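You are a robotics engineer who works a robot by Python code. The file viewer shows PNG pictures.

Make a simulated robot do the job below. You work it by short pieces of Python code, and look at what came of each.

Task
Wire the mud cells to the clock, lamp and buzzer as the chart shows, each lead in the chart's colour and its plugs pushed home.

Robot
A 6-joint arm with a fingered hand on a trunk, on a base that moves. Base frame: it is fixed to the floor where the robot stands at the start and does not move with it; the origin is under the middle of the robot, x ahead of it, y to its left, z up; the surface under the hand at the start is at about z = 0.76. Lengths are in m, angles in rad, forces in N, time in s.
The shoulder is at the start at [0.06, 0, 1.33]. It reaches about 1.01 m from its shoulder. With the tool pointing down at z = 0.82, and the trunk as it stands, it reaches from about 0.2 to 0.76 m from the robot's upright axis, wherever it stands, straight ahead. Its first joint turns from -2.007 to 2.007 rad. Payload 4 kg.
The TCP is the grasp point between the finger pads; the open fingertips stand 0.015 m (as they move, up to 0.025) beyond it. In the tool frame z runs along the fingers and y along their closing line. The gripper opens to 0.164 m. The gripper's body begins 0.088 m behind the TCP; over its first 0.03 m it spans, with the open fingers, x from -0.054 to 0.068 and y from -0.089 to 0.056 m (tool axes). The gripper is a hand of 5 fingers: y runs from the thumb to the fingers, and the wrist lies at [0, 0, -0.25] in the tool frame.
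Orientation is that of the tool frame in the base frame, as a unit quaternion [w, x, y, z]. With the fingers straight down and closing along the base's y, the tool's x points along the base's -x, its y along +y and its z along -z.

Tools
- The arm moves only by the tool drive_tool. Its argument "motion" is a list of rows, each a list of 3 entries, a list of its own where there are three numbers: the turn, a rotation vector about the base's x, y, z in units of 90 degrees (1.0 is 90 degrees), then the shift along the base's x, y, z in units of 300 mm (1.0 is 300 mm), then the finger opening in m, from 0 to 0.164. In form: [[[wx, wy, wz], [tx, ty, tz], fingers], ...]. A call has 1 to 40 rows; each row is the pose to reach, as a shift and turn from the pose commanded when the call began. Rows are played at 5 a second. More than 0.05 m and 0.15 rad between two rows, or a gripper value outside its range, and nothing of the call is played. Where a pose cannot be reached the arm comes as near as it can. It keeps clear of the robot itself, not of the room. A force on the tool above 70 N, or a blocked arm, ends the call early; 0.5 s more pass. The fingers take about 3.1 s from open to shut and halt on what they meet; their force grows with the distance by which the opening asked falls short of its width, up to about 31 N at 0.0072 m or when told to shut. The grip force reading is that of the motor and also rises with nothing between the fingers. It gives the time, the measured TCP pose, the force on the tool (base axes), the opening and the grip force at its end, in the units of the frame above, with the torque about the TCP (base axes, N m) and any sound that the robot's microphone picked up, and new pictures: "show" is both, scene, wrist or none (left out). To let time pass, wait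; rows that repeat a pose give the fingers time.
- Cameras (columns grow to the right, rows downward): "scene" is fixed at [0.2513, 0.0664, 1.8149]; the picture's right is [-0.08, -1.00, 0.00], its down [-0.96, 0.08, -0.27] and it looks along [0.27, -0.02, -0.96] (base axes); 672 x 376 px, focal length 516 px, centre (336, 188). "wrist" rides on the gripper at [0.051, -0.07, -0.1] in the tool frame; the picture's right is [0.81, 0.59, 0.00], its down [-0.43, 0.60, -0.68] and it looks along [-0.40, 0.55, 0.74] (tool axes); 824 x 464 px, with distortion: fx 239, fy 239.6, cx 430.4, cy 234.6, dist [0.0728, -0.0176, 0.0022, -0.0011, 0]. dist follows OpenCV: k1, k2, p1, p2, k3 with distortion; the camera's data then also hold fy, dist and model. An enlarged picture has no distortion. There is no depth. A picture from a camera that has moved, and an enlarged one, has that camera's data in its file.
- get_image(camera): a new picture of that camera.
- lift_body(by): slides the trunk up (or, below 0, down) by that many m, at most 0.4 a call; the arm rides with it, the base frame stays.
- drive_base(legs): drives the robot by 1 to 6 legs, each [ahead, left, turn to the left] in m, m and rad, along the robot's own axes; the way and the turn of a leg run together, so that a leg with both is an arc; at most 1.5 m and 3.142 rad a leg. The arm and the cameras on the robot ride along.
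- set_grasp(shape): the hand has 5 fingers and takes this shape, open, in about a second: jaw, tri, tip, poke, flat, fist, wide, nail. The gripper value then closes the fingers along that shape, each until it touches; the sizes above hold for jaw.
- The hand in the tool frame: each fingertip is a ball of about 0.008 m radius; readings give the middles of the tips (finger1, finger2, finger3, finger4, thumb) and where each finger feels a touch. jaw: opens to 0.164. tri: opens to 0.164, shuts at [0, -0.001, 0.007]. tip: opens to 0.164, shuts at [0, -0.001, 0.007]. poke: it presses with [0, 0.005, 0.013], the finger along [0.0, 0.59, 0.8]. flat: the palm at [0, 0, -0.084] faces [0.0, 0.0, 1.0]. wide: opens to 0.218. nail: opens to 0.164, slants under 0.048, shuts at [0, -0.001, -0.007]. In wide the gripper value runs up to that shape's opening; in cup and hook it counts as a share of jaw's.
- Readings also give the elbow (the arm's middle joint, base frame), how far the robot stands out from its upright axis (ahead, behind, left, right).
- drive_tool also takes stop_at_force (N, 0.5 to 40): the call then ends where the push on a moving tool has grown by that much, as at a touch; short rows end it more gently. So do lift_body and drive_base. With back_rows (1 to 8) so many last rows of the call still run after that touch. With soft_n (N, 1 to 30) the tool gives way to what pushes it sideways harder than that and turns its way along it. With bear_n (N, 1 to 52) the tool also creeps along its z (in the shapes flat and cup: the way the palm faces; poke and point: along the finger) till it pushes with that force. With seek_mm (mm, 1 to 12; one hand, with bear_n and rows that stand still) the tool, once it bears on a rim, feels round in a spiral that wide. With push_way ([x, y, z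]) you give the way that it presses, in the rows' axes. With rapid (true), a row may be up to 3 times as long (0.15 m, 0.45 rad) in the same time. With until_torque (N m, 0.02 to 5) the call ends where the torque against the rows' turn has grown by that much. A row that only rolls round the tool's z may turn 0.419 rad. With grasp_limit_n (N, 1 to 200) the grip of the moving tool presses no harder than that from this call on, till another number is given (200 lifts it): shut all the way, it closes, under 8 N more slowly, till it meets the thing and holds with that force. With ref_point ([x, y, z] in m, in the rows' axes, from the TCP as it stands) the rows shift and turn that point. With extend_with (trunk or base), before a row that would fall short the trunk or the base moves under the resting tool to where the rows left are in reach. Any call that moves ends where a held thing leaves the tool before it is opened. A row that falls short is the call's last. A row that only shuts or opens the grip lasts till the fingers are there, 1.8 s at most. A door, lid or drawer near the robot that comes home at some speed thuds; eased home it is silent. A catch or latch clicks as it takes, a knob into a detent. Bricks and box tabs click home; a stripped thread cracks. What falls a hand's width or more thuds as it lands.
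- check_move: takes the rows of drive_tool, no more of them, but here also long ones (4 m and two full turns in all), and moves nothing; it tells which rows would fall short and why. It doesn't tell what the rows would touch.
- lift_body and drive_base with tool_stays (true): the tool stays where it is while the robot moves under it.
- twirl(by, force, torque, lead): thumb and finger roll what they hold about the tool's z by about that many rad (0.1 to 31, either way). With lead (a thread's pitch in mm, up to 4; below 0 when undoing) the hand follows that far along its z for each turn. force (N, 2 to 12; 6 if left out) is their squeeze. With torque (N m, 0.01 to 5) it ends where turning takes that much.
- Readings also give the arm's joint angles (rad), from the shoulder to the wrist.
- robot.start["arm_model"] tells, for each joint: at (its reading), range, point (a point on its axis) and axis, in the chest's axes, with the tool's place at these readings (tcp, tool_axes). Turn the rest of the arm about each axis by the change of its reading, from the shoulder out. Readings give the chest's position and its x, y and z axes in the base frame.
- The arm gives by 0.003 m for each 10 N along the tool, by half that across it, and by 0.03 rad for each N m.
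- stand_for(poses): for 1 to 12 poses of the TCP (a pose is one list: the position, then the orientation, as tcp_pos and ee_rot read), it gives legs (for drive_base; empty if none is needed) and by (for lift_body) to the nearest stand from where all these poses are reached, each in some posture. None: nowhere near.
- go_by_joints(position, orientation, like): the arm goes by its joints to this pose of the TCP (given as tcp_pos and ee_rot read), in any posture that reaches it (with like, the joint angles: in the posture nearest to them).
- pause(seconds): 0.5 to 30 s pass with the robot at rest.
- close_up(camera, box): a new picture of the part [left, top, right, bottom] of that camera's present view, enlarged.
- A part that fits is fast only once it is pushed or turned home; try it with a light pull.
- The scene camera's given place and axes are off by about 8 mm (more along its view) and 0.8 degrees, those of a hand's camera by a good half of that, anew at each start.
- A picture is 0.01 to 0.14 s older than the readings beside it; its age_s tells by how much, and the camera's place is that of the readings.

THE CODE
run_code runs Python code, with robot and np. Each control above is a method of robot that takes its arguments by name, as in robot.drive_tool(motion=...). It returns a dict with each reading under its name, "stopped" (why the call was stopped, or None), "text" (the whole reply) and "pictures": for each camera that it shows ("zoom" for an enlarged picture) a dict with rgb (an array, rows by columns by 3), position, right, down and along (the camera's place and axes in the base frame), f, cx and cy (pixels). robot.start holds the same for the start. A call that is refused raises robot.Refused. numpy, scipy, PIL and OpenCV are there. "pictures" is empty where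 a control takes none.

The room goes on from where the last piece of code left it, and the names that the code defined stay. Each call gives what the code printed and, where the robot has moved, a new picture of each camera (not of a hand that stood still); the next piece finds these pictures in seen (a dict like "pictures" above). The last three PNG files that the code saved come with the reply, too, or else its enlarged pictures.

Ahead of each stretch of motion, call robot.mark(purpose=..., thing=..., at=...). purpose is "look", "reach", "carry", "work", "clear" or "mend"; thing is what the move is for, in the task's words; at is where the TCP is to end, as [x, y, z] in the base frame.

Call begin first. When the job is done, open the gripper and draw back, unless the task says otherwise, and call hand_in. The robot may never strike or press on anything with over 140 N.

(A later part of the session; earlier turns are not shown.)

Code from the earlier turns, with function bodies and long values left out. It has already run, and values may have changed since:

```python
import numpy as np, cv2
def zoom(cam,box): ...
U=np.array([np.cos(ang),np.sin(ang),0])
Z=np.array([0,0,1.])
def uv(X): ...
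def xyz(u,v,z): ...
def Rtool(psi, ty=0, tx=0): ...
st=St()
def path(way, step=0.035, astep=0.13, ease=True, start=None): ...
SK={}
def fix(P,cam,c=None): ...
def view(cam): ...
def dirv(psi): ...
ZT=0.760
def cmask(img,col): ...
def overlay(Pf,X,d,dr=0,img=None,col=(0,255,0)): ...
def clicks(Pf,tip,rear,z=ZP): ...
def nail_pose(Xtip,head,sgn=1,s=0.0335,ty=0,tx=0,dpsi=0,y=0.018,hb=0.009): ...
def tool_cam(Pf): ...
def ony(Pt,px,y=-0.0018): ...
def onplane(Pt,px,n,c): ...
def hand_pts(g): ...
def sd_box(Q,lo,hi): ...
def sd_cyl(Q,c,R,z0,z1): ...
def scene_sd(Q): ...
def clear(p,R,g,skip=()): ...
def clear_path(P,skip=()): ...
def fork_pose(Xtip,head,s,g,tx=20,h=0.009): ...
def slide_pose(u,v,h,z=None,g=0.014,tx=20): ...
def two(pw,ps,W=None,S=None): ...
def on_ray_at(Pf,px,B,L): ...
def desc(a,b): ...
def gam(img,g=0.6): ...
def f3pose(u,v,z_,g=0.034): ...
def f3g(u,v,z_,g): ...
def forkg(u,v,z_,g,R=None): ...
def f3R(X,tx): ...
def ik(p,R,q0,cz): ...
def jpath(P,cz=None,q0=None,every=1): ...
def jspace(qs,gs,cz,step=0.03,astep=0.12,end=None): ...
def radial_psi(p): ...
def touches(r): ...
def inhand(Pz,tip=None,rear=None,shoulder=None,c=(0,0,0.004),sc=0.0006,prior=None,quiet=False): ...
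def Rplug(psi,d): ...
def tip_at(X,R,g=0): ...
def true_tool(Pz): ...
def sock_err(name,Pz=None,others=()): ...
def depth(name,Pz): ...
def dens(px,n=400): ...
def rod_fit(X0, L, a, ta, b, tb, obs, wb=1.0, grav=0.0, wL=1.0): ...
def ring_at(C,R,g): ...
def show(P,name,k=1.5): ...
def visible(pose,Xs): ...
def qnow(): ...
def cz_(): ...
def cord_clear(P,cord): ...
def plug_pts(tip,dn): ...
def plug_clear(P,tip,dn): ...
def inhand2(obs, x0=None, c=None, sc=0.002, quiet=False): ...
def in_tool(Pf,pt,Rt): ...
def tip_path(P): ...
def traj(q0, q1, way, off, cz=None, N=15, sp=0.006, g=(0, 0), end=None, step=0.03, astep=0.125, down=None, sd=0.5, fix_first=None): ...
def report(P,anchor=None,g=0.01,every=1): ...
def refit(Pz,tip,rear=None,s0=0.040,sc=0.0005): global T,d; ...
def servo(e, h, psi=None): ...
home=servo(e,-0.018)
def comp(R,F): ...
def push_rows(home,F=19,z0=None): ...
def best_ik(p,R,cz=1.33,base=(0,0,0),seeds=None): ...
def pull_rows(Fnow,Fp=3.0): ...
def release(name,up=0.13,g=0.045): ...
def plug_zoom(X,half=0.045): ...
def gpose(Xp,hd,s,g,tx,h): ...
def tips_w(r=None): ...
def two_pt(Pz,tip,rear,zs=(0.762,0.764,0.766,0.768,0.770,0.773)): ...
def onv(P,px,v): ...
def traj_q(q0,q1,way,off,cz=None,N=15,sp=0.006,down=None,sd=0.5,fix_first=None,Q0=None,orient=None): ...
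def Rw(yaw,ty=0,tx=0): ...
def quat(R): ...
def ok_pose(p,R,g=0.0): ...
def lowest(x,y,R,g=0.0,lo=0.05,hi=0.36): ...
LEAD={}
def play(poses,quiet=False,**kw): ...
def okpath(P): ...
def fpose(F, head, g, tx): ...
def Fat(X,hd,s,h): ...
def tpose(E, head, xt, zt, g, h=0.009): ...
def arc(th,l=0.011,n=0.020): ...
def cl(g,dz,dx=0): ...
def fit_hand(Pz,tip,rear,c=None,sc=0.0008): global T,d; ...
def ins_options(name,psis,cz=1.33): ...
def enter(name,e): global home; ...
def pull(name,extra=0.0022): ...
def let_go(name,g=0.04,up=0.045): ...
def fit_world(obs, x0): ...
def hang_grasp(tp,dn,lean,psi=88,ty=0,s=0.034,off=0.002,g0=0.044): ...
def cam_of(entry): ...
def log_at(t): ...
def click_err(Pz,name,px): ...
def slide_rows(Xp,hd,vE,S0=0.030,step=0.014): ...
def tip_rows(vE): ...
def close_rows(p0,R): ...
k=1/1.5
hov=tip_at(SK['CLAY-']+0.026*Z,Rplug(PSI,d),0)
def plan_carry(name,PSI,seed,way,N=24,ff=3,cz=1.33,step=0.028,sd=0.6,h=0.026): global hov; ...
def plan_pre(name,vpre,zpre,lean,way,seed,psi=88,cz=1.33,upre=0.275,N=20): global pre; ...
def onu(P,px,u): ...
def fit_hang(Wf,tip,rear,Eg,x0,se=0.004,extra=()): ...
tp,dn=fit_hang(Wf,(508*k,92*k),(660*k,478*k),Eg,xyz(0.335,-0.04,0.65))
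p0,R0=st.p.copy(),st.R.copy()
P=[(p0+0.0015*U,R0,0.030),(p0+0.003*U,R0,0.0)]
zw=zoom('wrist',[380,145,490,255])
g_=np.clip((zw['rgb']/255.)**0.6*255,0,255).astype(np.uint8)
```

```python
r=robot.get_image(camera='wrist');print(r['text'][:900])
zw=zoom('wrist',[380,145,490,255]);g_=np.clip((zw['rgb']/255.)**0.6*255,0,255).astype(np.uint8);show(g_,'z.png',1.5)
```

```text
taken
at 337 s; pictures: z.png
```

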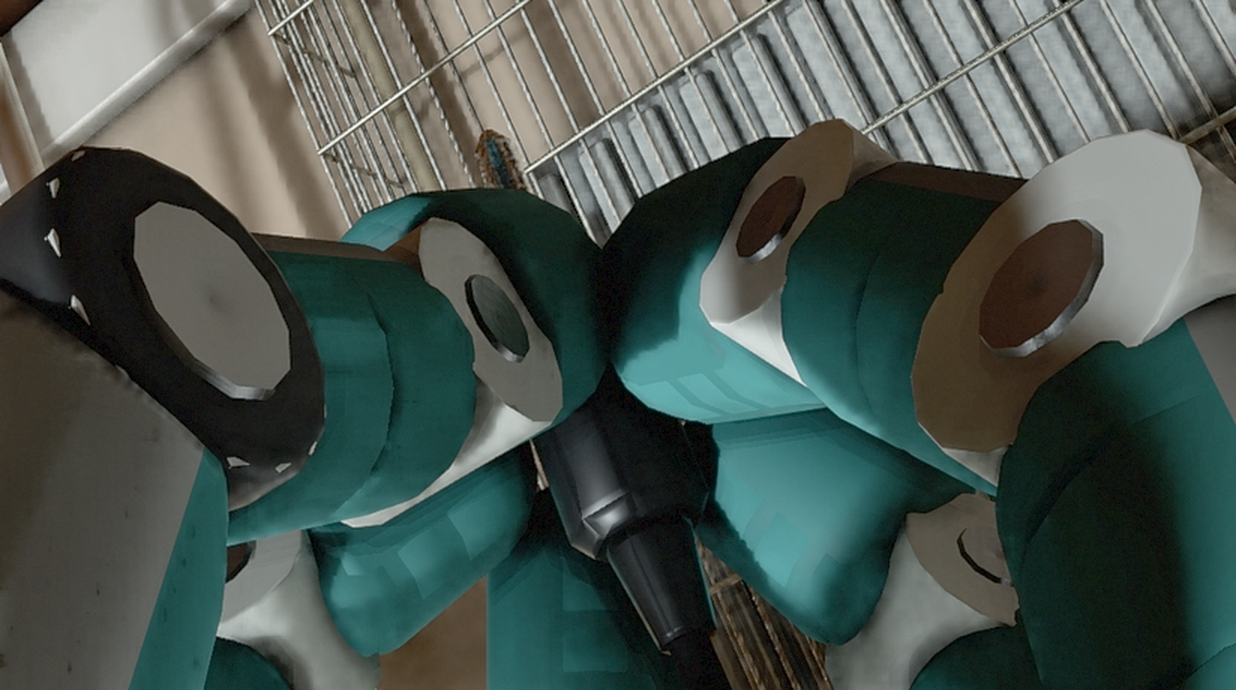

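```python
fit_hand(zw,(490*k,131*k),(690*k,642*k),c=[0,0.002,0.004],sc=0.001)
p0,R0=st.p.copy(),st.R.copy()
R1=Rtool(90,0,-34)
P=path([(xyz(0.303,-0.064,0.692),Rtool(90,0,-37),0.0),(xyz(0.292,-0.062,0.72),Rtool(90,0,-30),0.0)],step=0.016,astep=0.08);clear_path([(p,R,0.02) for p,R,g in P]);jpath(P,every=0);assert okpath(P)
robot.mark(purpose='carry',thing='black lead, second plug to CLOCK-',at=[float(a) for a in SK['CLOCK-']+0.05*Z])
r=play(P)
zw=zoom('wrist',[380,145,490,255]);g_=np.clip((zw['rgb']/255.)**0.6*255,0,255).astype(np.uint8);show(g_,'z.png',1.5)
```

```text
T [ 0.0003 -0.0176  0.0361] d [-0.017 -0.529  0.848] tilt 32.0 sd [0.0003 0.0003 0.0007 0.0104 0.0236] cost 0.8
 s of fingers [0.0312, 0.0432, 0.0416, 0.0307, 0.024] world dir [ 0.16 -0.02 -0.99]
min clearance (0.0124, 'table', 'f2.1', 0) of 5 rows
max dq 0.05 max e 0.0002 min margin 0.07
t 338.2 uvz [ 0.2916 -0.0617  0.7204] err mm [-0.5  0.2  0.4] deg [-0.05 -0.14  0.15] F [0.3, -0.4, -0.1] T [0.0, 0.0, -0.01] gap 0.0112 grip 14.9 stopped None
  q [0.202, 1.63, 0.0, 2.218, -0.227, -1.201, -0.295] chest [0.0024, 0.0019, 1.3291]
   fingertips: [[0.0118, -0.0035, 0.0044], [0.0085, 0.0093, 0.0048], [-0.0084, 0.01, 0.0052], [-0.011, -0.0028, 0.0047], [-0.0001, -0.0099, 0.0052]]
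   touch: [[0.0056, -0.0015, 0.0069], [0.0048, 0.0058, 0.0044], [-0.0052, 0.0064, 0.0032], [-0.0056, -0.0006, 0.0058], [-0.0007, -0.0048, 0.0074]]
   joints allow a turn about the tool's z of: [3.316, -2.618]
at 338 s; pictures: scene, wrist, z.png
```

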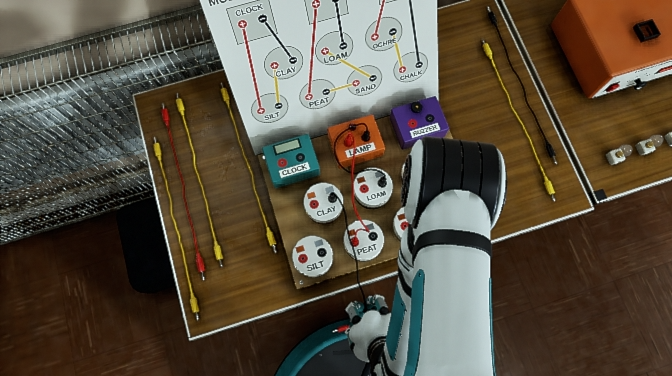

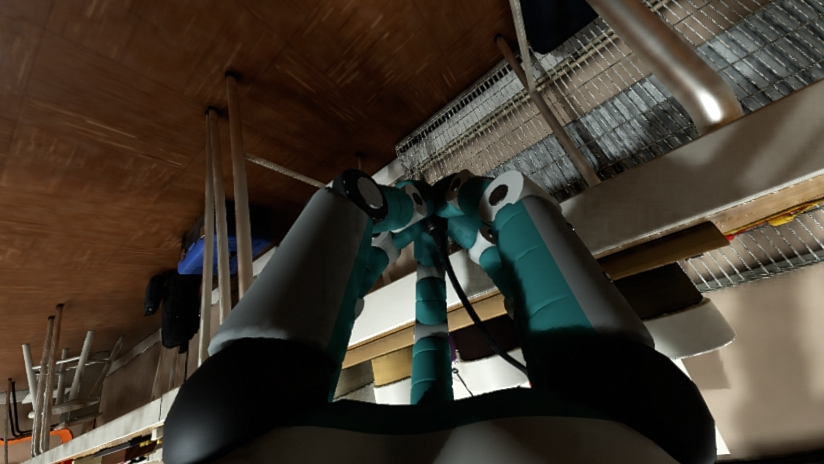

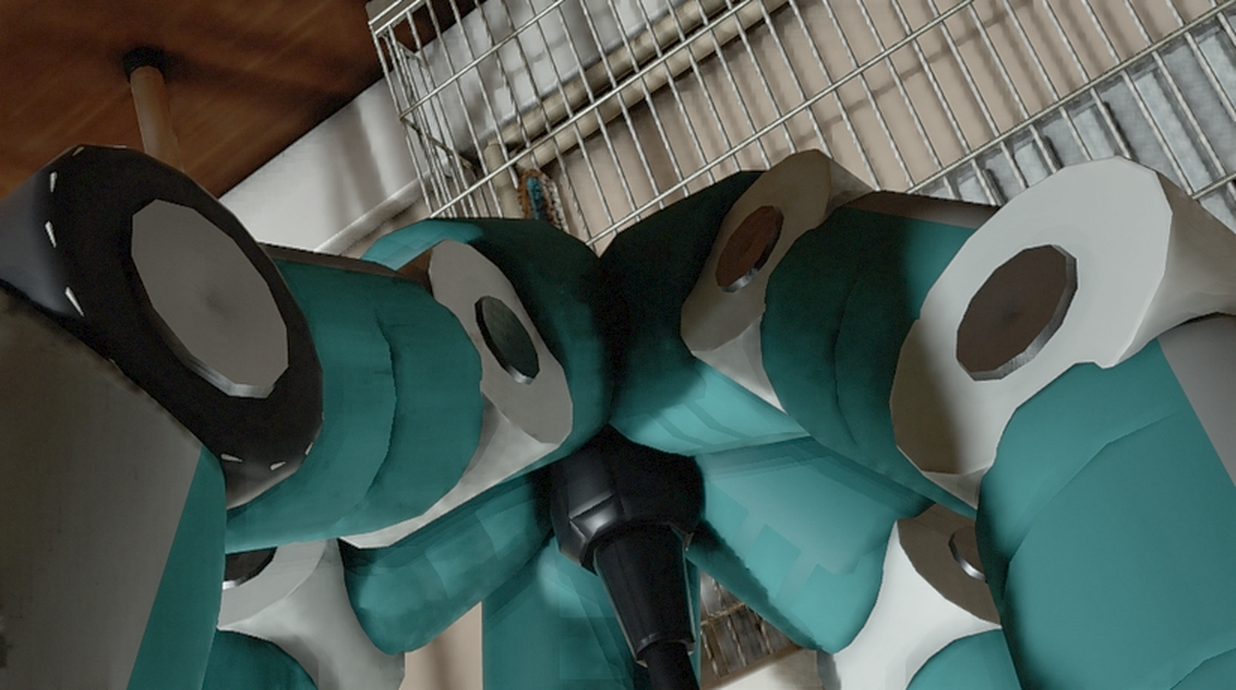

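```python
fit_hand(zw,(533*k,171*k),(665*k,648*k))
ins_options('CLOCK-',[-108,-72,-36,0,36,72,108,144,180])
```

```text
T [ 0.0004 -0.0109  0.0382] d [-0.004 -0.354  0.935] tilt 20.7 sd [0.0003 0.0003 0.0007 0.0085 0.014 ] cost 0.7
 s of fingers [0.0343, 0.0384, 0.0382, 0.0341, 0.0312] world dir [ 0.16 -0.01 -0.99]
-108 (0.0271, 'chart', 'cam') [[-0.17, 1.39, 0.0, 1.03, 0.1, 1.07, -2.95]]
-72 (0.0004, 'chart', 'cam') [[-0.26, 1.39, 0.0, 1.04, -0.12, 1.06, 2.93]]
-36 (0.0119, 'chart', 'cam') [[-0.33, 1.31, 0.0, 1.21, -0.35, 0.89, 2.56], [-0.33, 1.31, 0.0, 1.21, 2.79, -0.89, -0.58]]
0 (0.0469, 'CLAY', 'f4.1') [[-0.37, 1.21, 0.0, 1.45, -0.64, 0.63, 2.26], [-0.37, 1.21, 0.0, 1.45, 2.51, -0.63, -0.88], [-0.37, 1.21, 0.0, 1.45, 2.5, -0.63, -0.88]]
36 (0.0391, 'CLAY', 'f4.1') [[-0.35, 1.13, 0.0, 1.66, -1.11, 0.35, 2.12], [-0.35, 1.13, 0.0, 1.66, 2.03, -0.35, -1.02]]
72 (0.0349, 'CLAY', 'f5.1') [[-0.26, 1.09, 0.0, 1.79, 0.97, -0.14, -0.64], [-0.26, 1.09, 0.0, 1.79, 0.97, -0.14, -0.63], [-0.26, 1.09, 0.0, 1.79, -2.17, 0.14, 2.51]]
108 (0.0305, 'plugCLAY-', 'f5.2') [[-0.14, 1.1, 0.0, 1.78, 2.0, 0.16, -2.38], [-0.14, 1.1, 0.0, 1.78, -1.14, -0.16, 0.76]]
144 (0.0326, 'plugCLAY-', 'cam') [[-0.06, 1.14, 0.0, 1.64, 1.04, 0.38, -2.09], [-0.06, 1.14, 0.0, 1.64, -2.1, -0.38, 1.05]]
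180 (0.0248, 'plugLAMP+', 'f5.2') [[-0.05, 1.22, 0.0, 1.42, 0.6, 0.66, -2.26], [-0.05, 1.22, 0.0, 1.42, -2.54, -0.66, 0.88]]
at 338 s; pictures: none, as the robot has not moved
```

```python
PSI=-12
way=[xyz(0.292,-0.058,0.76),xyz(0.295,-0.045,0.84),xyz(0.33,-0.015,0.905),xyz(0.42,0.02,0.925),xyz(0.52,0.025,0.915),xyz(0.595,-0.005,0.88)]
P=plan_carry('CLOCK-',PSI,[-0.36,1.22,0,1.4,-0.55,0.7,2.35],way,N=20,ff=0,step=0.03)
report(P,'CLAY-',every=2);jpath(P,every=3);print(okpath(P))
```

```text
end q [-0.36  1.14  0.    1.45 -0.51  0.75  2.33]
min clear (0.0269, 'table', 'f2.1') 22 rows
max dq 0.17 max e 0.0001 min margin 0.12
0 [ 0.301 -0.061  0.69 ] (0.0286, 'table', 'f2.1') D 0.251 dir [ 0.12  0.02 -0.99] win [ 0.9 -0.   0.5]
2 [ 0.295 -0.059  0.728] (0.0295, 'table', 'f2.0') D 0.233 dir [-0.05  0.1  -0.99] win [ 0.9 -0.2  0.3]
4 [ 0.293 -0.056  0.775] (0.0502, 'table', 'f2.0') D 0.215 dir [-0.21  0.15 -0.97] win [ 0.9 -0.3  0.1]
6 [ 0.295 -0.047  0.827] (0.0676, 'PEAT', 'f2.0') D 0.205 dir [-0.34  0.19 -0.92] win [ 0.9 -0.5 -0. ]
8 [ 0.31  -0.03   0.878] (0.0859, 'plugPEAT+', 'f2.1') D 0.199 dir [-0.4   0.19 -0.9 ] win [ 0.8 -0.6 -0.1]
10 [ 0.348 -0.005  0.912] (0.0964, 'plugPEAT+', 'f2.0') D 0.186 dir [-0.38  0.18 -0.91] win [ 0.7 -0.7 -0. ]
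12 [0.401 0.016 0.923] (0.1036, 'plugPEAT+', 'f3.0') D 0.166 dir [-0.32  0.17 -0.93] win [ 0.6 -0.8  0. ]
14 [0.46  0.026 0.923] (0.111, 'plugCLAY-', 'f2.0') D 0.147 dir [-0.24  0.16 -0.96] win [ 0.5 -0.9  0.1]
16 [0.519 0.025 0.915] (0.0974, 'plugCLAY-', 'f3.0') D 0.135 dir [-0.16  0.13 -0.98] win [ 0.3 -0.9  0.2]
18 [0.573 0.007 0.895] (0.0865, 'plugCLAY-', 'f3.0') D 0.125 dir [-0.08  0.08 -0.99] win [ 0.1 -1.   0.3]
20 [ 0.613 -0.018  0.859] (0.0571, 'CLOCK', 'f5.0') D 0.119 dir [-0.01  0.02 -1.  ] win [-0.1 -0.9  0.3]
21 [ 0.619 -0.025  0.848] (0.0455, 'CLOCK', 'f5.0') D 0.117 dir [ 0.  0. -1.] win [-0.2 -0.9  0.4]
0 [ 0.18  1.58  2.25 -0.22 -1.13 -0.24] dq 0.07 e 0.0000 margin 0.28 elbow [ 0.38 -0.15  1.29] wrist [ 0.18 -0.07  0.95]
3 [ 0.1   1.23  2.39 -0.19 -0.68  0.07] dq 0.16 e 0.0000 margin 0.17 elbow [ 0.39 -0.12  1.41] wrist [ 0.24 -0.08  1.03]
6 [-0.04  0.9   2.44 -0.18 -0.18  0.45] dq 0.17 e 0.0001 margin 0.12 elbow [ 0.35 -0.07  1.52] wrist [ 0.31 -0.06  1.11]
9 [-0.22  0.66  2.41 -0.19  0.2   0.88] dq 0.15 e 0.0000 margin 0.15 elbow [ 0.31 -0.01  1.58] wrist [ 0.37 -0.01  1.18]
12 [-0.36  0.64  2.24 -0.25  0.4   1.3 ] dq 0.13 e 0.0000 margin 0.33 elbow [0.3  0.02 1.59] wrist [0.44 0.04 1.21]
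15 [-0.41  0.75  1.99 -0.34  0.53  1.68] dq 0.12 e 0.0000 margin 0.58 elbow [0.32 0.04 1.56] wrist [0.51 0.07 1.2 ]
18 [-0.39  0.93  1.7  -0.44  0.66  2.04] dq 0.11 e 0.0000 margin 0.75 elbow [0.36 0.04 1.51] wrist [0.59 0.07 1.17]
21 [-0.36  1.14  1.45 -0.51  0.75  2.33] dq 0.05 e 0.0000 margin 0.66 elbow [0.39 0.03 1.44] wrist [0.64 0.07 1.12]
max dq 0.17 max e 0.0001 min margin 0.12
True
at 338 s; pictures: scene, wrist
```

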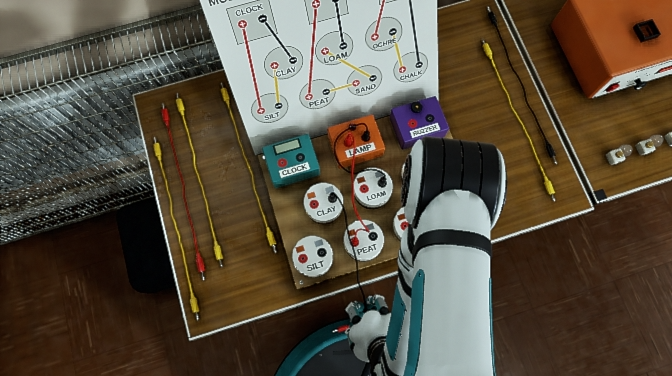

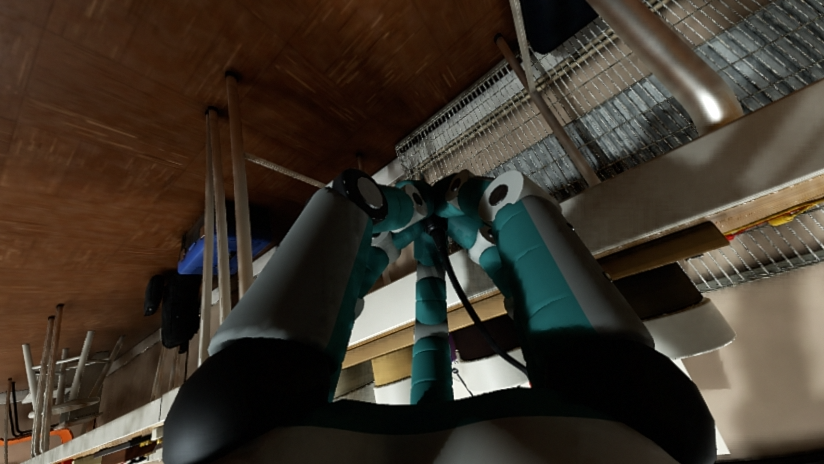

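```python
robot.mark(purpose='carry',thing='black lead, second plug to CLOCK-',at=[float(a) for a in hov[0]])
r=play(P)
def zg(box=[380,145,490,255],gam=0.7,name='z.png'):
    global zw
    zw=zoom('wrist',box);show(np.clip((zw['rgb']/255.)**gam*255,0,255).astype(np.uint8),name,1.5)
zg()
```

```text
t 343.0 uvz [ 0.6198 -0.0211  0.8883] err mm [0.4 0.4 0.6] deg [-0.26  0.09  0.08] F [0.3, -0.2, -0.6] T [0.02, -0.01, -0.04] gap 0.0106 grip 14.8 stopped None
  q [-0.363, 1.127, 0.0, 1.459, -0.518, 0.747, 2.334] chest [0.0033, 0.0019, 1.3307]
   fingertips: [[0.0098, -0.0042, 0.0054], [0.0079, 0.009, 0.0049], [-0.0084, 0.01, 0.0052], [-0.0107, -0.0038, 0.0066], [-0.0001, -0.0099, 0.0052]]
   touch: [[0.0064, -0.0012, 0.0062], [0.005, 0.0058, 0.0039], [-0.0052, 0.0064, 0.0039], [-0.0058, -0.0005, 0.0063], [-0.0002, -0.0053, 0.0053]]
   joints allow a turn about the tool's z of: [0.698, -5.236]
at 343 s; pictures: scene, wrist, z.png
```

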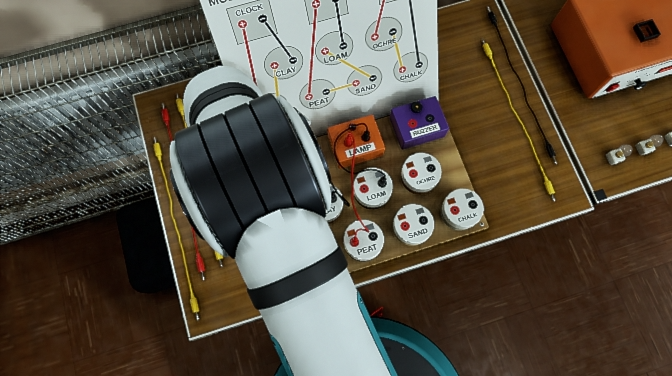

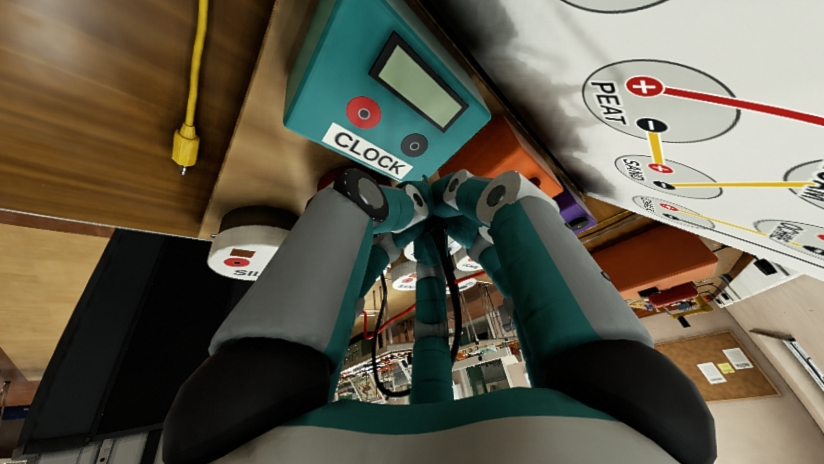

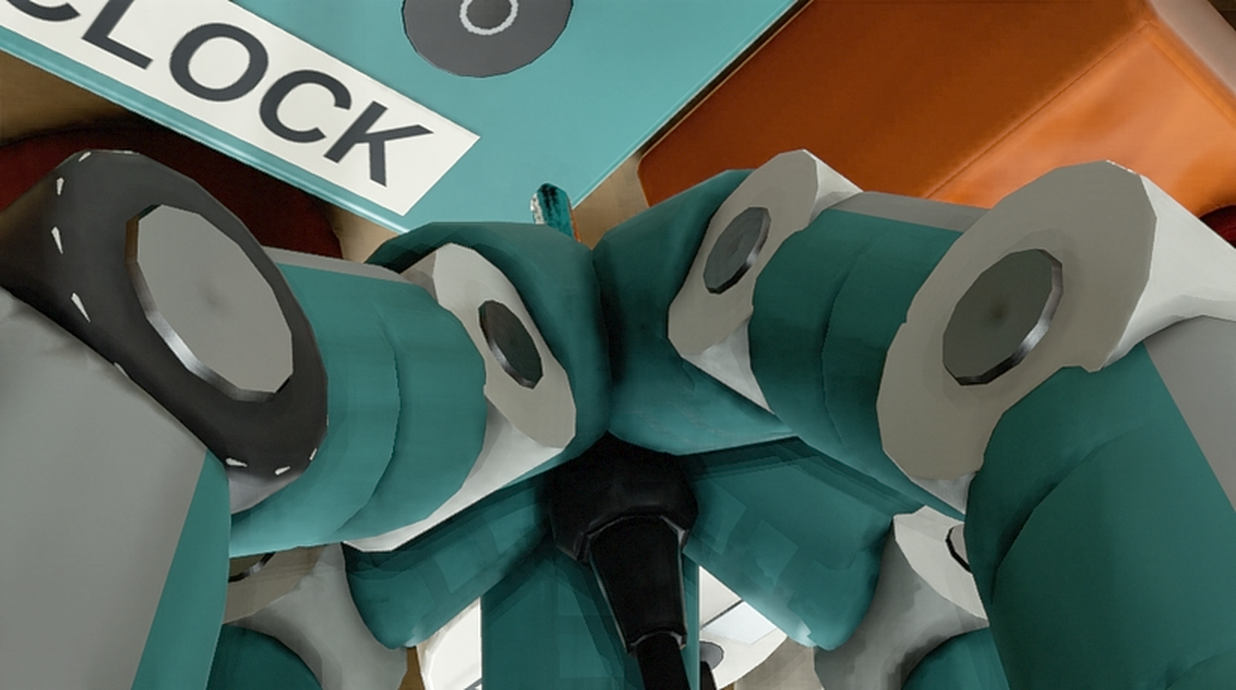

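```python
fit_hand(zw,(547*k,186*k),(656*k,641*k))
e=sock_err('CLOCK-',others=['CLOCK+'])
x=servo(e,0.005,PSI);print(clear(*x));P=path([x],step=0.012);assert okpath(P)
r=play(P);zg()
```

```text
T [ 0.0003 -0.0085  0.0389] d [-0.01  -0.279  0.96 ] tilt 16.2 sd [0.0003 0.0004 0.0007 0.0081 0.0121] cost 0.5
 s of fingers [0.0335, 0.0376, 0.0374, 0.0322, 0.032] world dir [-0.02 -0.08 -1.  ]
CLOCK- d(uv) mm [-0.4  0.5] R 9.48 q 1.0 | CLOCK+ d(uv) mm [-0.4  0.6] R 9.44 q 1.0 | 
tip - socket mm [ 0.09 -2.13 25.68] seen dir [-0.0056 -0.0819 -0.9966]
(0.0274, 'CLOCK', 'f5.0')
t 344.3 uvz [ 0.6187 -0.0226  0.8675] err mm [-0.1 -0.3  0.1] deg [-0.13 -0.06  0.1 ] F [-0.3, -0.1, 0.3] T [0.0, 0.01, -0.01] gap 0.0106 grip 15.0 stopped None
  q [-0.33, 1.148, 0.0, 1.471, -0.463, 0.654, 2.272] chest [0.0033, 0.0016, 1.3307]
   fingertips: [[0.0098, -0.0042, 0.0054], [0.0079, 0.009, 0.0049], [-0.0084, 0.01, 0.0052], [-0.0107, -0.0038, 0.0066], [-0.0001, -0.0099, 0.0052]]
   touch: [[0.0061, -0.0006, 0.0063], [0.0053, 0.0056, 0.0045], [-0.0046, 0.0049, 0.0041], [-0.0055, -0.0013, 0.0056], [0.0008, -0.0049, 0.0057]]
   joints allow a turn about the tool's z of: [0.698, -5.236]
at 344 s; pictures: scene, wrist, z.png
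```

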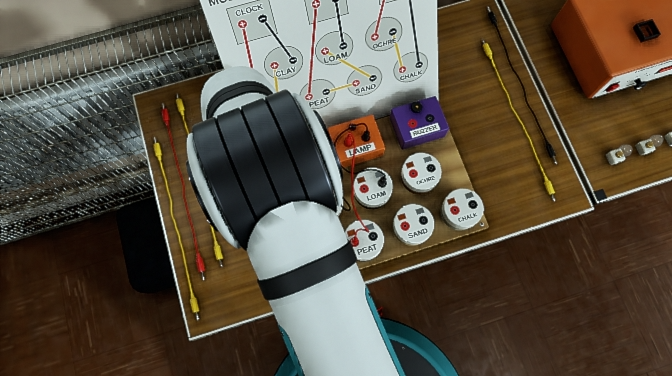

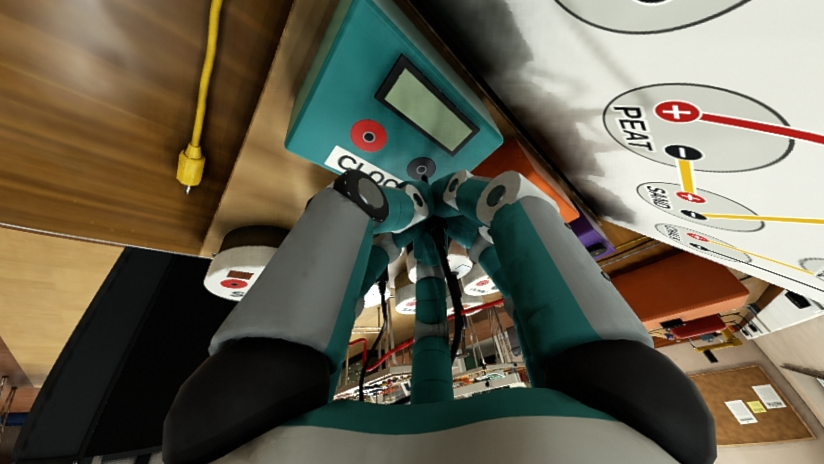

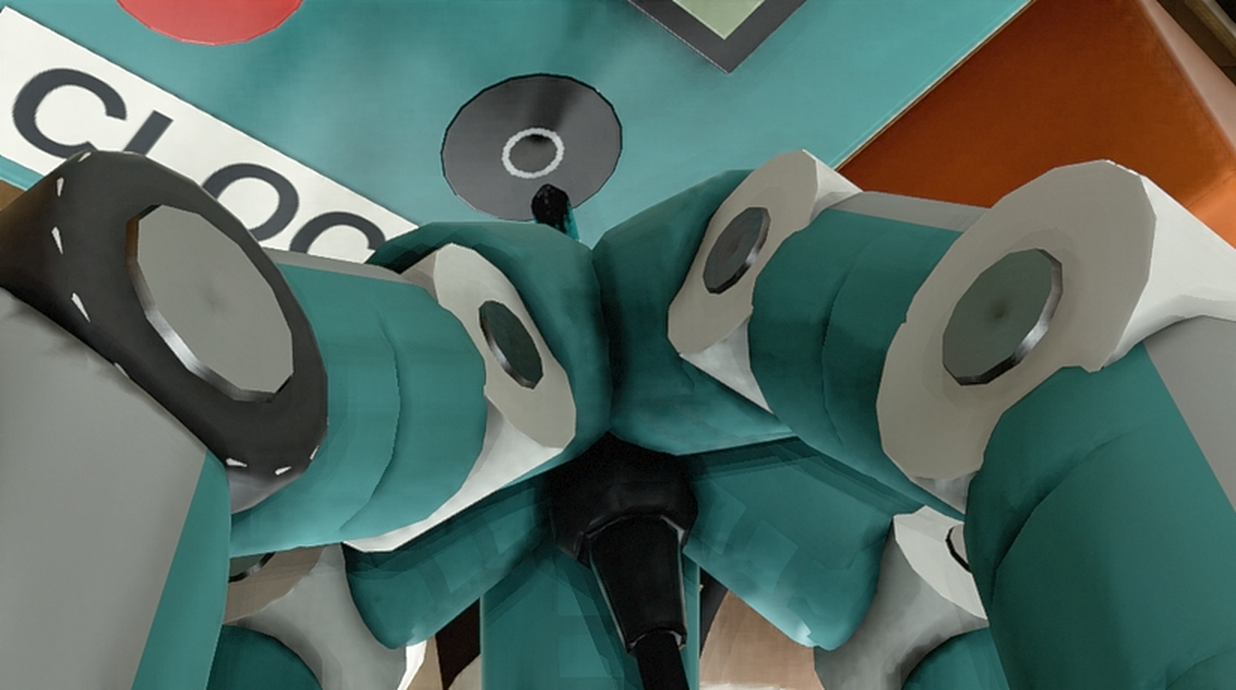

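```python
def seat(name,e):
    r,left=enter(name,e)
    if left>0.0115: print('NOT IN');return False
    r=play(push_rows(home,19),stop_at_force=24,grasp_limit_n=22)
    heard='snap' in r['text'];print('snap',heard);depth(name,view('wrist'))
    if not heard: return False
    r=pull(name,0.0015);return True
e=click_err(zw,'CLOCK-',(533*k,153*k))
ok=seat('CLOCK-',e);zg()
```

```text
tip - socket mm [ 0.23 -0.92  4.44] socket vs map [-0.8  0.9  0. ]
t 346.0 uvz [ 0.6185 -0.0212  0.8511] err mm [-0.4  0.1  0.2] deg [-0.24  0.04 -0.03] F [0.7, 1.0, 3.5] T [-0.01, -0.01, 0.03] gap 0.0106 grip 14.6 stopped None
  q [-0.332, 1.185, 0.0, 1.445, -0.469, 0.644, 2.283] chest [0.0031, 0.0018, 1.3308]
   fingertips: [[0.0098, -0.0042, 0.0054], [0.0079, 0.009, 0.0049], [-0.0084, 0.01, 0.0052], [-0.0107, -0.0038, 0.0066], [-0.0001, -0.0099, 0.0052]]
   touch: [[0.0063, -0.0004, 0.0057], [0.0058, 0.0061, 0.0047], [-0.0051, 0.0055, 0.004], [-0.0056, -0.001, 0.0063], [0.0005, -0.0048, 0.006]]
   joints allow a turn about the tool's z of: [0.698, -5.236]
left to home mm 6.0
t 347.2 uvz [ 0.62   -0.0205  0.8447] err mm [0.9 2.  5.3] deg [-0.24 -0.07 -0.02] F [-1.1, 1.8, 10.8] T [-0.02, 0.04, -0.02] gap 0.0115 grip 21.9 stopped None
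  q [-0.332, 1.206, 0.0, 1.424, -0.471, 0.642, 2.283] chest [0.0021, 0.0016, 1.3293]
   fingertips: [[0.0087, -0.0034, 0.0043], [0.0076, 0.0098, 0.0048], [-0.0084, 0.01, 0.0052], [-0.0095, -0.0038, 0.0052], [0.0004, -0.0088, 0.0037]]
   touch: [[0.006, -0.0008, 0.0061], [0.0048, 0.0056, 0.0044], [-0.0056, 0.0066, 0.0043], [-0.0052, -0.0007, 0.0061], [0.0004, -0.0041, 0.0061]]
   joints allow a turn about the tool's z of: [0.698, -5.236]
   heard: snap
snap True
tip - socket (model) mm [ -0.8   2.2 -17.3]
t 348.3 uvz [ 0.6195 -0.0206  0.8452] err mm [0.7 0.9 0.2] deg [-0.24  0.06  0.08] F [2.0, 2.5, 1.3] T [0.04, -0.03, 0.0] gap 0.0115 grip 22.1 stopped None
  q [-0.332, 1.201, 0.0, 1.435, -0.471, 0.639, 2.285] chest [0.003, 0.0036, 1.3287]
   fingertips: [[0.0087, -0.0034, 0.0043], [0.0079, 0.0092, 0.0051], [-0.0084, 0.01, 0.0052], [-0.0095, -0.0038, 0.0052], [0.0004, -0.0088, 0.0037]]
   touch: [[0.0062, -0.0008, 0.0065], [0.0054, 0.0062, 0.0033], [-0.005, 0.0068, 0.0042], [-0.0063, -0.0014, 0.0059], [0.0, -0.0043, 0.0058]]
   joints allow a turn about the tool's z of: [0.698, -5.236]
tip - socket (model) mm [ -1.2   2.  -16.8]
at 349 s; pictures: scene, wrist, z.png
```

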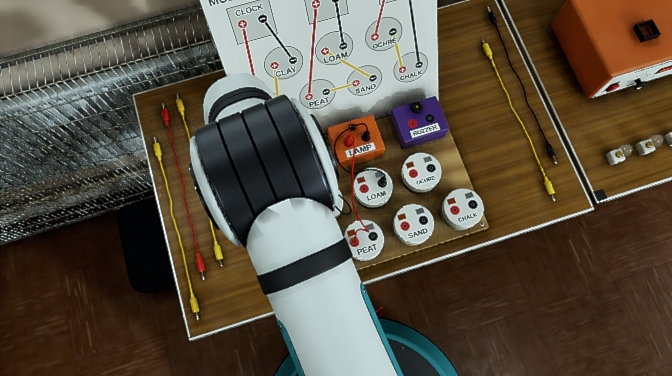

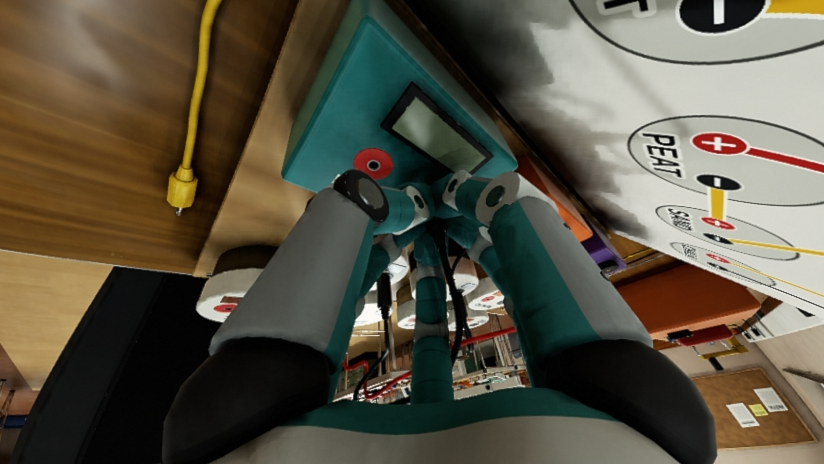

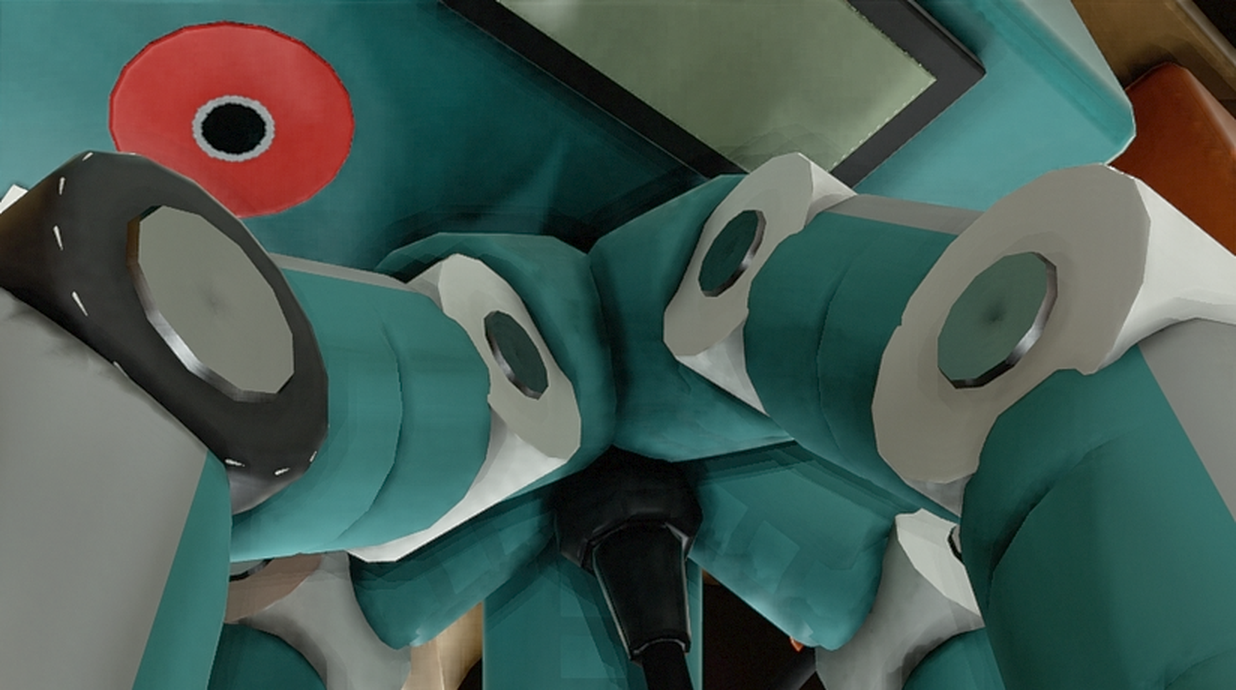

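```python
x=(st.p+0.0013*Z,st.R,0.0);r=play([x,x]);depth('CLOCK-',view('wrist'))
for nm in ('Y1','R1','Y2','Y3'):
    X_,h_=LEAD[nm];v_=uv(X_)[1];print(nm,uv(X_).round(3),round(h_,1))
    for cz in (1.45,1.33,1.25,1.18):
        PP=[fpose(Fat(X_,h_,0.060,0.03),h_,0.032,24)]+slide_rows(X_,h_,v_)+tip_rows(v_)
        q=np.array([-0.6,1.2,0,1.6,0.4,0.8,0.6]);o=[];
        for i,x in enumerate(PP):
            q2,e,_=ik(x[0],x[1],q,cz);o.append((np.abs(q2-q).max() if i else 0,e));q=q2
        print('  ',cz,'max dq %.2f e %.4f'%tuple(np.array(o).max(0)),q.round(2))
```

```text
t 349.1 uvz [ 0.6194 -0.02    0.8446] err mm [ 0.4  1.4 -1.7] deg [-0.24  0.06  0.08] F [2.2, 1.8, -1.9] T [0.07, -0.04, 0.01] gap 0.0115 grip 21.9 stopped None
  q [-0.332, 1.199, 0.0, 1.438, -0.471, 0.637, 2.285] chest [0.0032, 0.0038, 1.3288]
   fingertips: [[0.0087, -0.0034, 0.0043], [0.0079, 0.0092, 0.0051], [-0.0084, 0.01, 0.0052], [-0.0095, -0.0038, 0.0052], [0.0004, -0.0088, 0.0037]]
   touch: [[0.0057, -0.001, 0.0056], [0.0049, 0.0064, 0.0035], [-0.0044, 0.0071, 0.0037], [-0.0053, -0.0014, 0.0062], [0.0, -0.0038, 0.0065]]
   joints allow a turn about the tool's z of: [0.698, -5.236]
tip - socket (model) mm [ -1.7   1.5 -18.4]
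Y1 [0.377 0.26  0.766] 178.2
   1.45 max dq 0.25 e 0.0002 [-0.98  1.52  0.    1.61  0.22  0.02  0.54]
   1.33 max dq 0.29 e 0.0001 [-0.98  1.18  0.    1.91  0.07  0.05  0.69]
   1.25 max dq 0.21 e 0.0002 [-0.98  0.96  0.    2.06  0.03  0.13  0.73]
   1.18 max dq 0.15 e 0.0001 [-0.98  0.75  0.    2.16  0.02  0.23  0.74]
R1 [0.45  0.231 0.766] 177.7
   1.45 max dq 0.83 e 0.0001 [-0.93  1.52  0.    1.66 -0.11 -0.03  0.81]
   1.33 max dq 0.15 e 0.0002 [-0.93  1.18  0.    1.96  0.55  0.01  0.15]
   1.25 max dq 0.24 e 0.0001 [-0.93  0.94  0.    2.12  0.04  0.08  0.66]
   1.18 max dq 0.16 e 0.0001 [-0.93  0.74  0.    2.22  0.02  0.19  0.69]
Y2 [0.463 0.19  0.766] 179.2
   1.45 max dq 1.35 e 0.0001 [-0.84  1.51  0.    1.72  3.11  0.09 -2.5 ]
   1.33 max dq 2.17 e 0.0001 [-0.84  1.17  0.    2.03  3.09  0.06 -2.48]
   1.25 max dq 0.22 e 0.0001 [-0.84  0.93  0.    2.19  0.13  0.03  0.48]
   1.18 max dq 0.17 e 0.0001 [-0.84  0.72  0.    2.29  0.02  0.14  0.59]
Y3 [0.459 0.08  0.766] -180.0
   1.45 max dq 1.38 e 0.0002 [-0.54  1.52  0.    1.84  3.13  0.21 -2.82]
   1.33 max dq 1.91 e 0.0001 [-0.54  1.18  0.    2.15  3.13  0.18 -2.82]
   1.25 max dq 1.86 e 0.0001 [-0.54  0.92  0.    2.31  3.12  0.09 -2.81]
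   1.18 max dq 0.14 e 0.0002 [-0.54  0.69  0.    2.43  0.07  0.03  0.25]
at 349 s; pictures: scene, wrist
```

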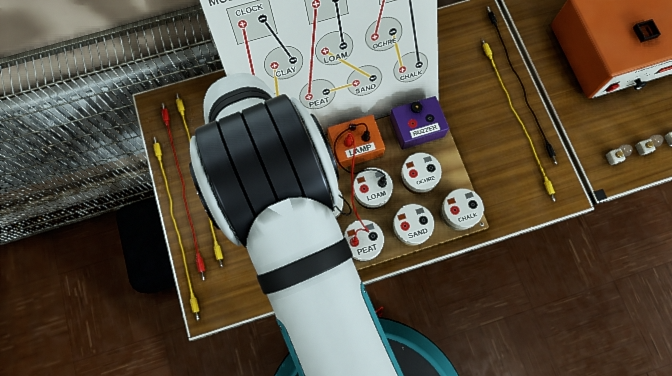

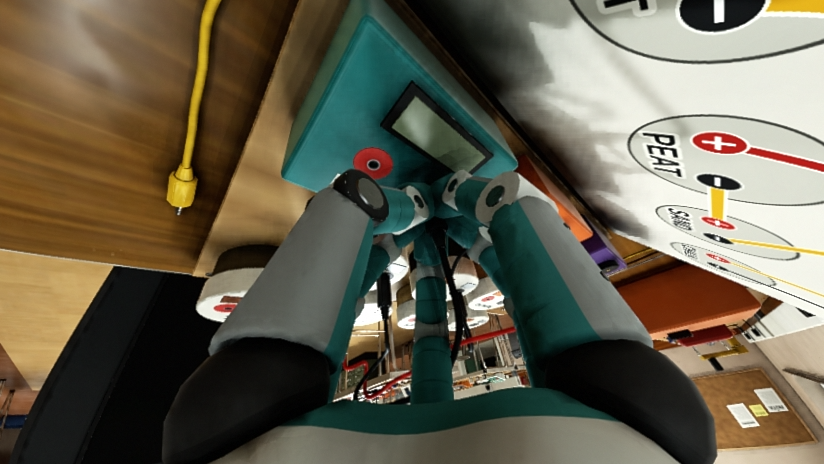

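```python
X_,h_=LEAD['Y1'];zp=plug_zoom(X_-0.03*dirv(h_),0.06);show(overlay(fix(zp,'scene'),X_,dirv(h_)),'o.png',1.5);show(zp,'z.png',1.5)
```

```text
at 350 s; pictures: o.png, z.png
```

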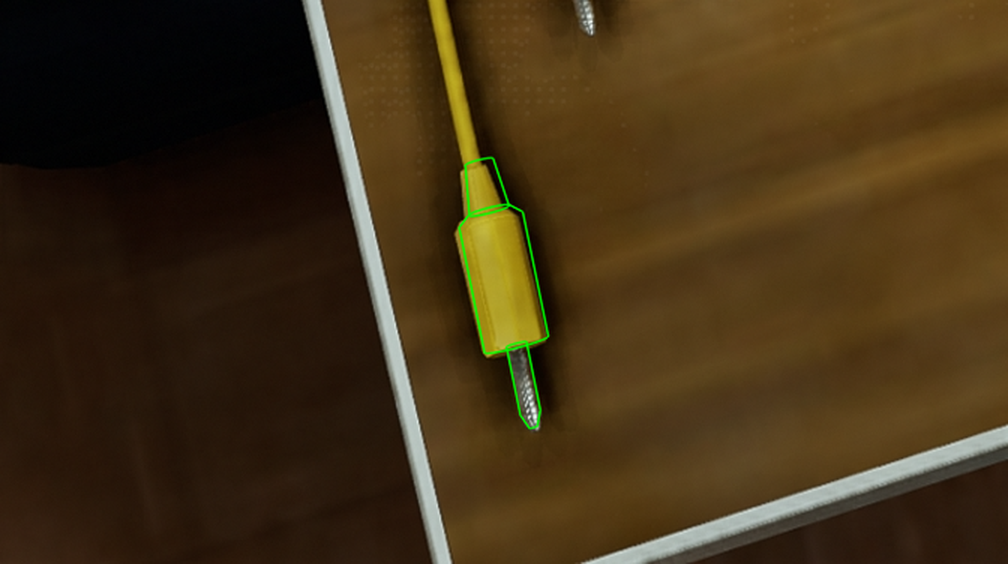

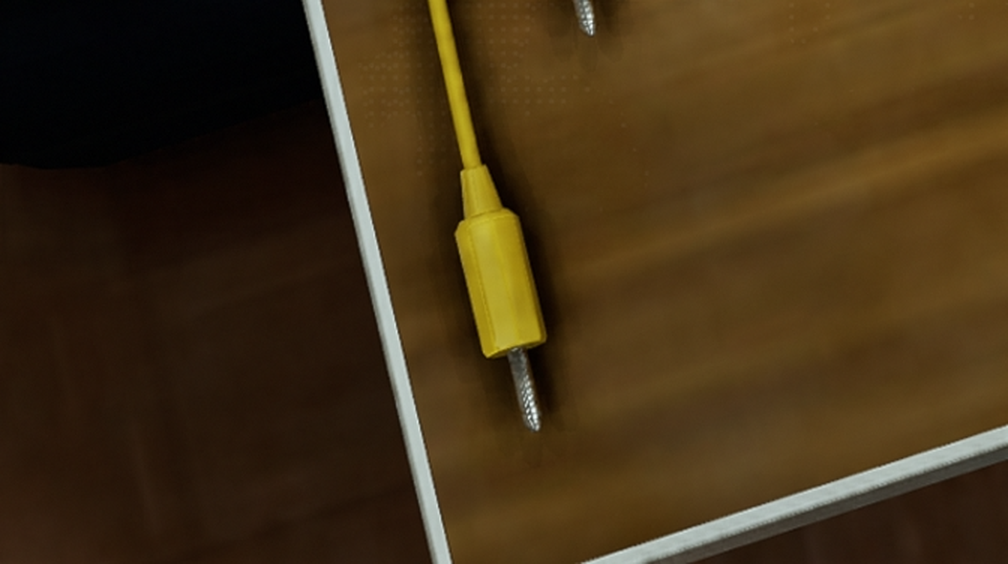

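```python
Xp,hd=clicks(fix(zp,'scene'),(535*k,431*k),(474*k,167*k),z=ZT+0.006);hd=hd%360
def plan_next(name,Xp,hd,way,seed,cz=1.33,N=16,up=0.045):
    global hov
    L=let_go(name,up=up);hov=fpose(Fat(Xp,hd,0.060,0.03),hd,0.032,24)
    q1=ik(hov[0],hov[1],np.array(seed,float),cz)[0];q0=ik(L[-1][0],L[-1][1],qnow(),cz)[0];print('hover q',q1.round(2))
    Q=traj_q(q0,q1,list(way)+[hov[0]+0.05*Z],np.zeros(3),cz=cz,N=N)
    keep=st.p.copy();st.p=L[-1][0].copy()
    try: P=jspace(Q,np.linspace(0.04,0.032,len(Q)),cz,step=0.04,astep=0.135,end=hov)
    finally: st.p=keep
    return L+P
P=plan_next('CLOCK-',Xp,hd,[xyz(0.60,0.01,0.94),xyz(0.52,0.13,0.94),xyz(0.44,0.24,0.89)],[-0.7,1.2,0,1.6,0.4,0.7,0.4])
clear_path(P[3:]);jpath(P,every=3);print(okpath(P))
```

```text
tip [0.3758 0.2601 0.766 ] heading 179.7 len 0.0551
hover q [-0.76  1.29  0.    1.47  0.3   0.78  0.28]
min clearance (0.0205, 'table', 'f2.0', 16) of 17 rows
0 [-0.33  1.21  1.42 -0.46  0.65  2.28] dq 0.01 e 0.0000 margin 0.73 elbow [0.4  0.02 1.42] wrist [0.63 0.05 1.09]
3 [-0.34  1.08  1.5  -0.44  0.69  2.25] dq 0.06 e 0.0000 margin 0.73 elbow [0.39 0.02 1.46] wrist [0.63 0.05 1.14]
6 [-0.4   0.98  1.56 -0.3   0.81  1.9 ] dq 0.13 e 0.0000 margin 0.61 elbow [0.37 0.04 1.49] wrist [0.62 0.09 1.18]
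9 [-0.51  0.97  1.59 -0.16  0.87  1.54] dq 0.12 e 0.0000 margin 0.54 elbow [0.36 0.07 1.5 ] wrist [0.6  0.14 1.18]
12 [-0.62  0.99  1.6  -0.01  0.92  1.18] dq 0.12 e 0.0000 margin 0.50 elbow [0.35 0.11 1.49] wrist [0.58 0.2  1.17]
15 [-0.72  1.07  1.57  0.14  0.91  0.81] dq 0.13 e 0.0000 margin 0.51 elbow [0.35 0.14 1.47] wrist [0.55 0.25 1.13]
18 [-0.77  1.24  1.49  0.28  0.81  0.36] dq 0.17 e 0.0000 margin 0.61 elbow [0.36 0.16 1.41] wrist [0.52 0.26 1.05]
19 [-0.76  1.29  1.47  0.3   0.78  0.28] dq 0.08 e 0.0000 margin 0.64 elbow [0.36 0.16 1.39] wrist [0.52 0.26 1.03]
max dq 0.17 max e 0.0001 min margin 0.49
True
at 350 s; pictures: scene, wrist
```

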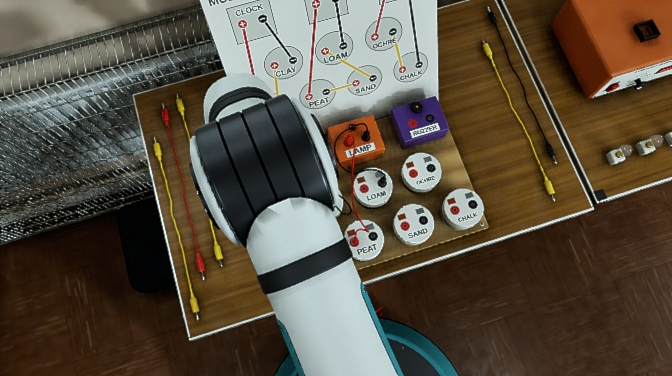

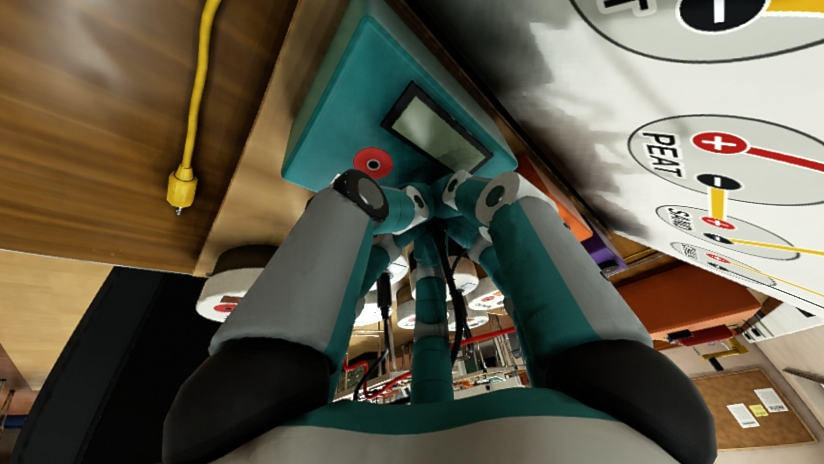

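```python
robot.mark(purpose='clear',thing='plug in CLOCK-',at=[float(a) for a in P[3][0]])
r=play(P[:6],quiet=True)
robot.mark(purpose='reach',thing='yellow lead for SILT- to CLAY+',at=[float(a) for a in hov[0]])
r=play(P[6:])
zw=zoom('wrist',[340,110,520,270]);Wf=fix(zw,'wrist');show(overlay(Wf,Xp,dirv(hd)),'o.png',1.0)
show(zoom('scene',[250,100,490,290]),'b.png',1.5)
```

```text
t 355.3 uvz [0.42   0.2591 0.8047] err mm [-0.4 -1.   0.9] deg [-0.02 -0.02 -0.28] F [0.8, -0.4, -0.1] T [-0.01, 0.04, -0.02] gap 0.0318 grip 0.0 stopped None
  q [-0.756, 1.272, 0.0, 1.491, 0.309, 0.763, 0.272] chest [0.0018, 0.0038, 1.3291]
   fingertips: [[0.0226, -0.0074, 0.0072], [0.0139, 0.0193, 0.007], [-0.0127, 0.019, 0.0063], [-0.0221, -0.0079, 0.0068], [0.0001, -0.0247, 0.0059]]
   joints allow a turn about the tool's z of: [2.618, -3.142]
at 356 s; pictures: scene, wrist, o.png, b.png
```

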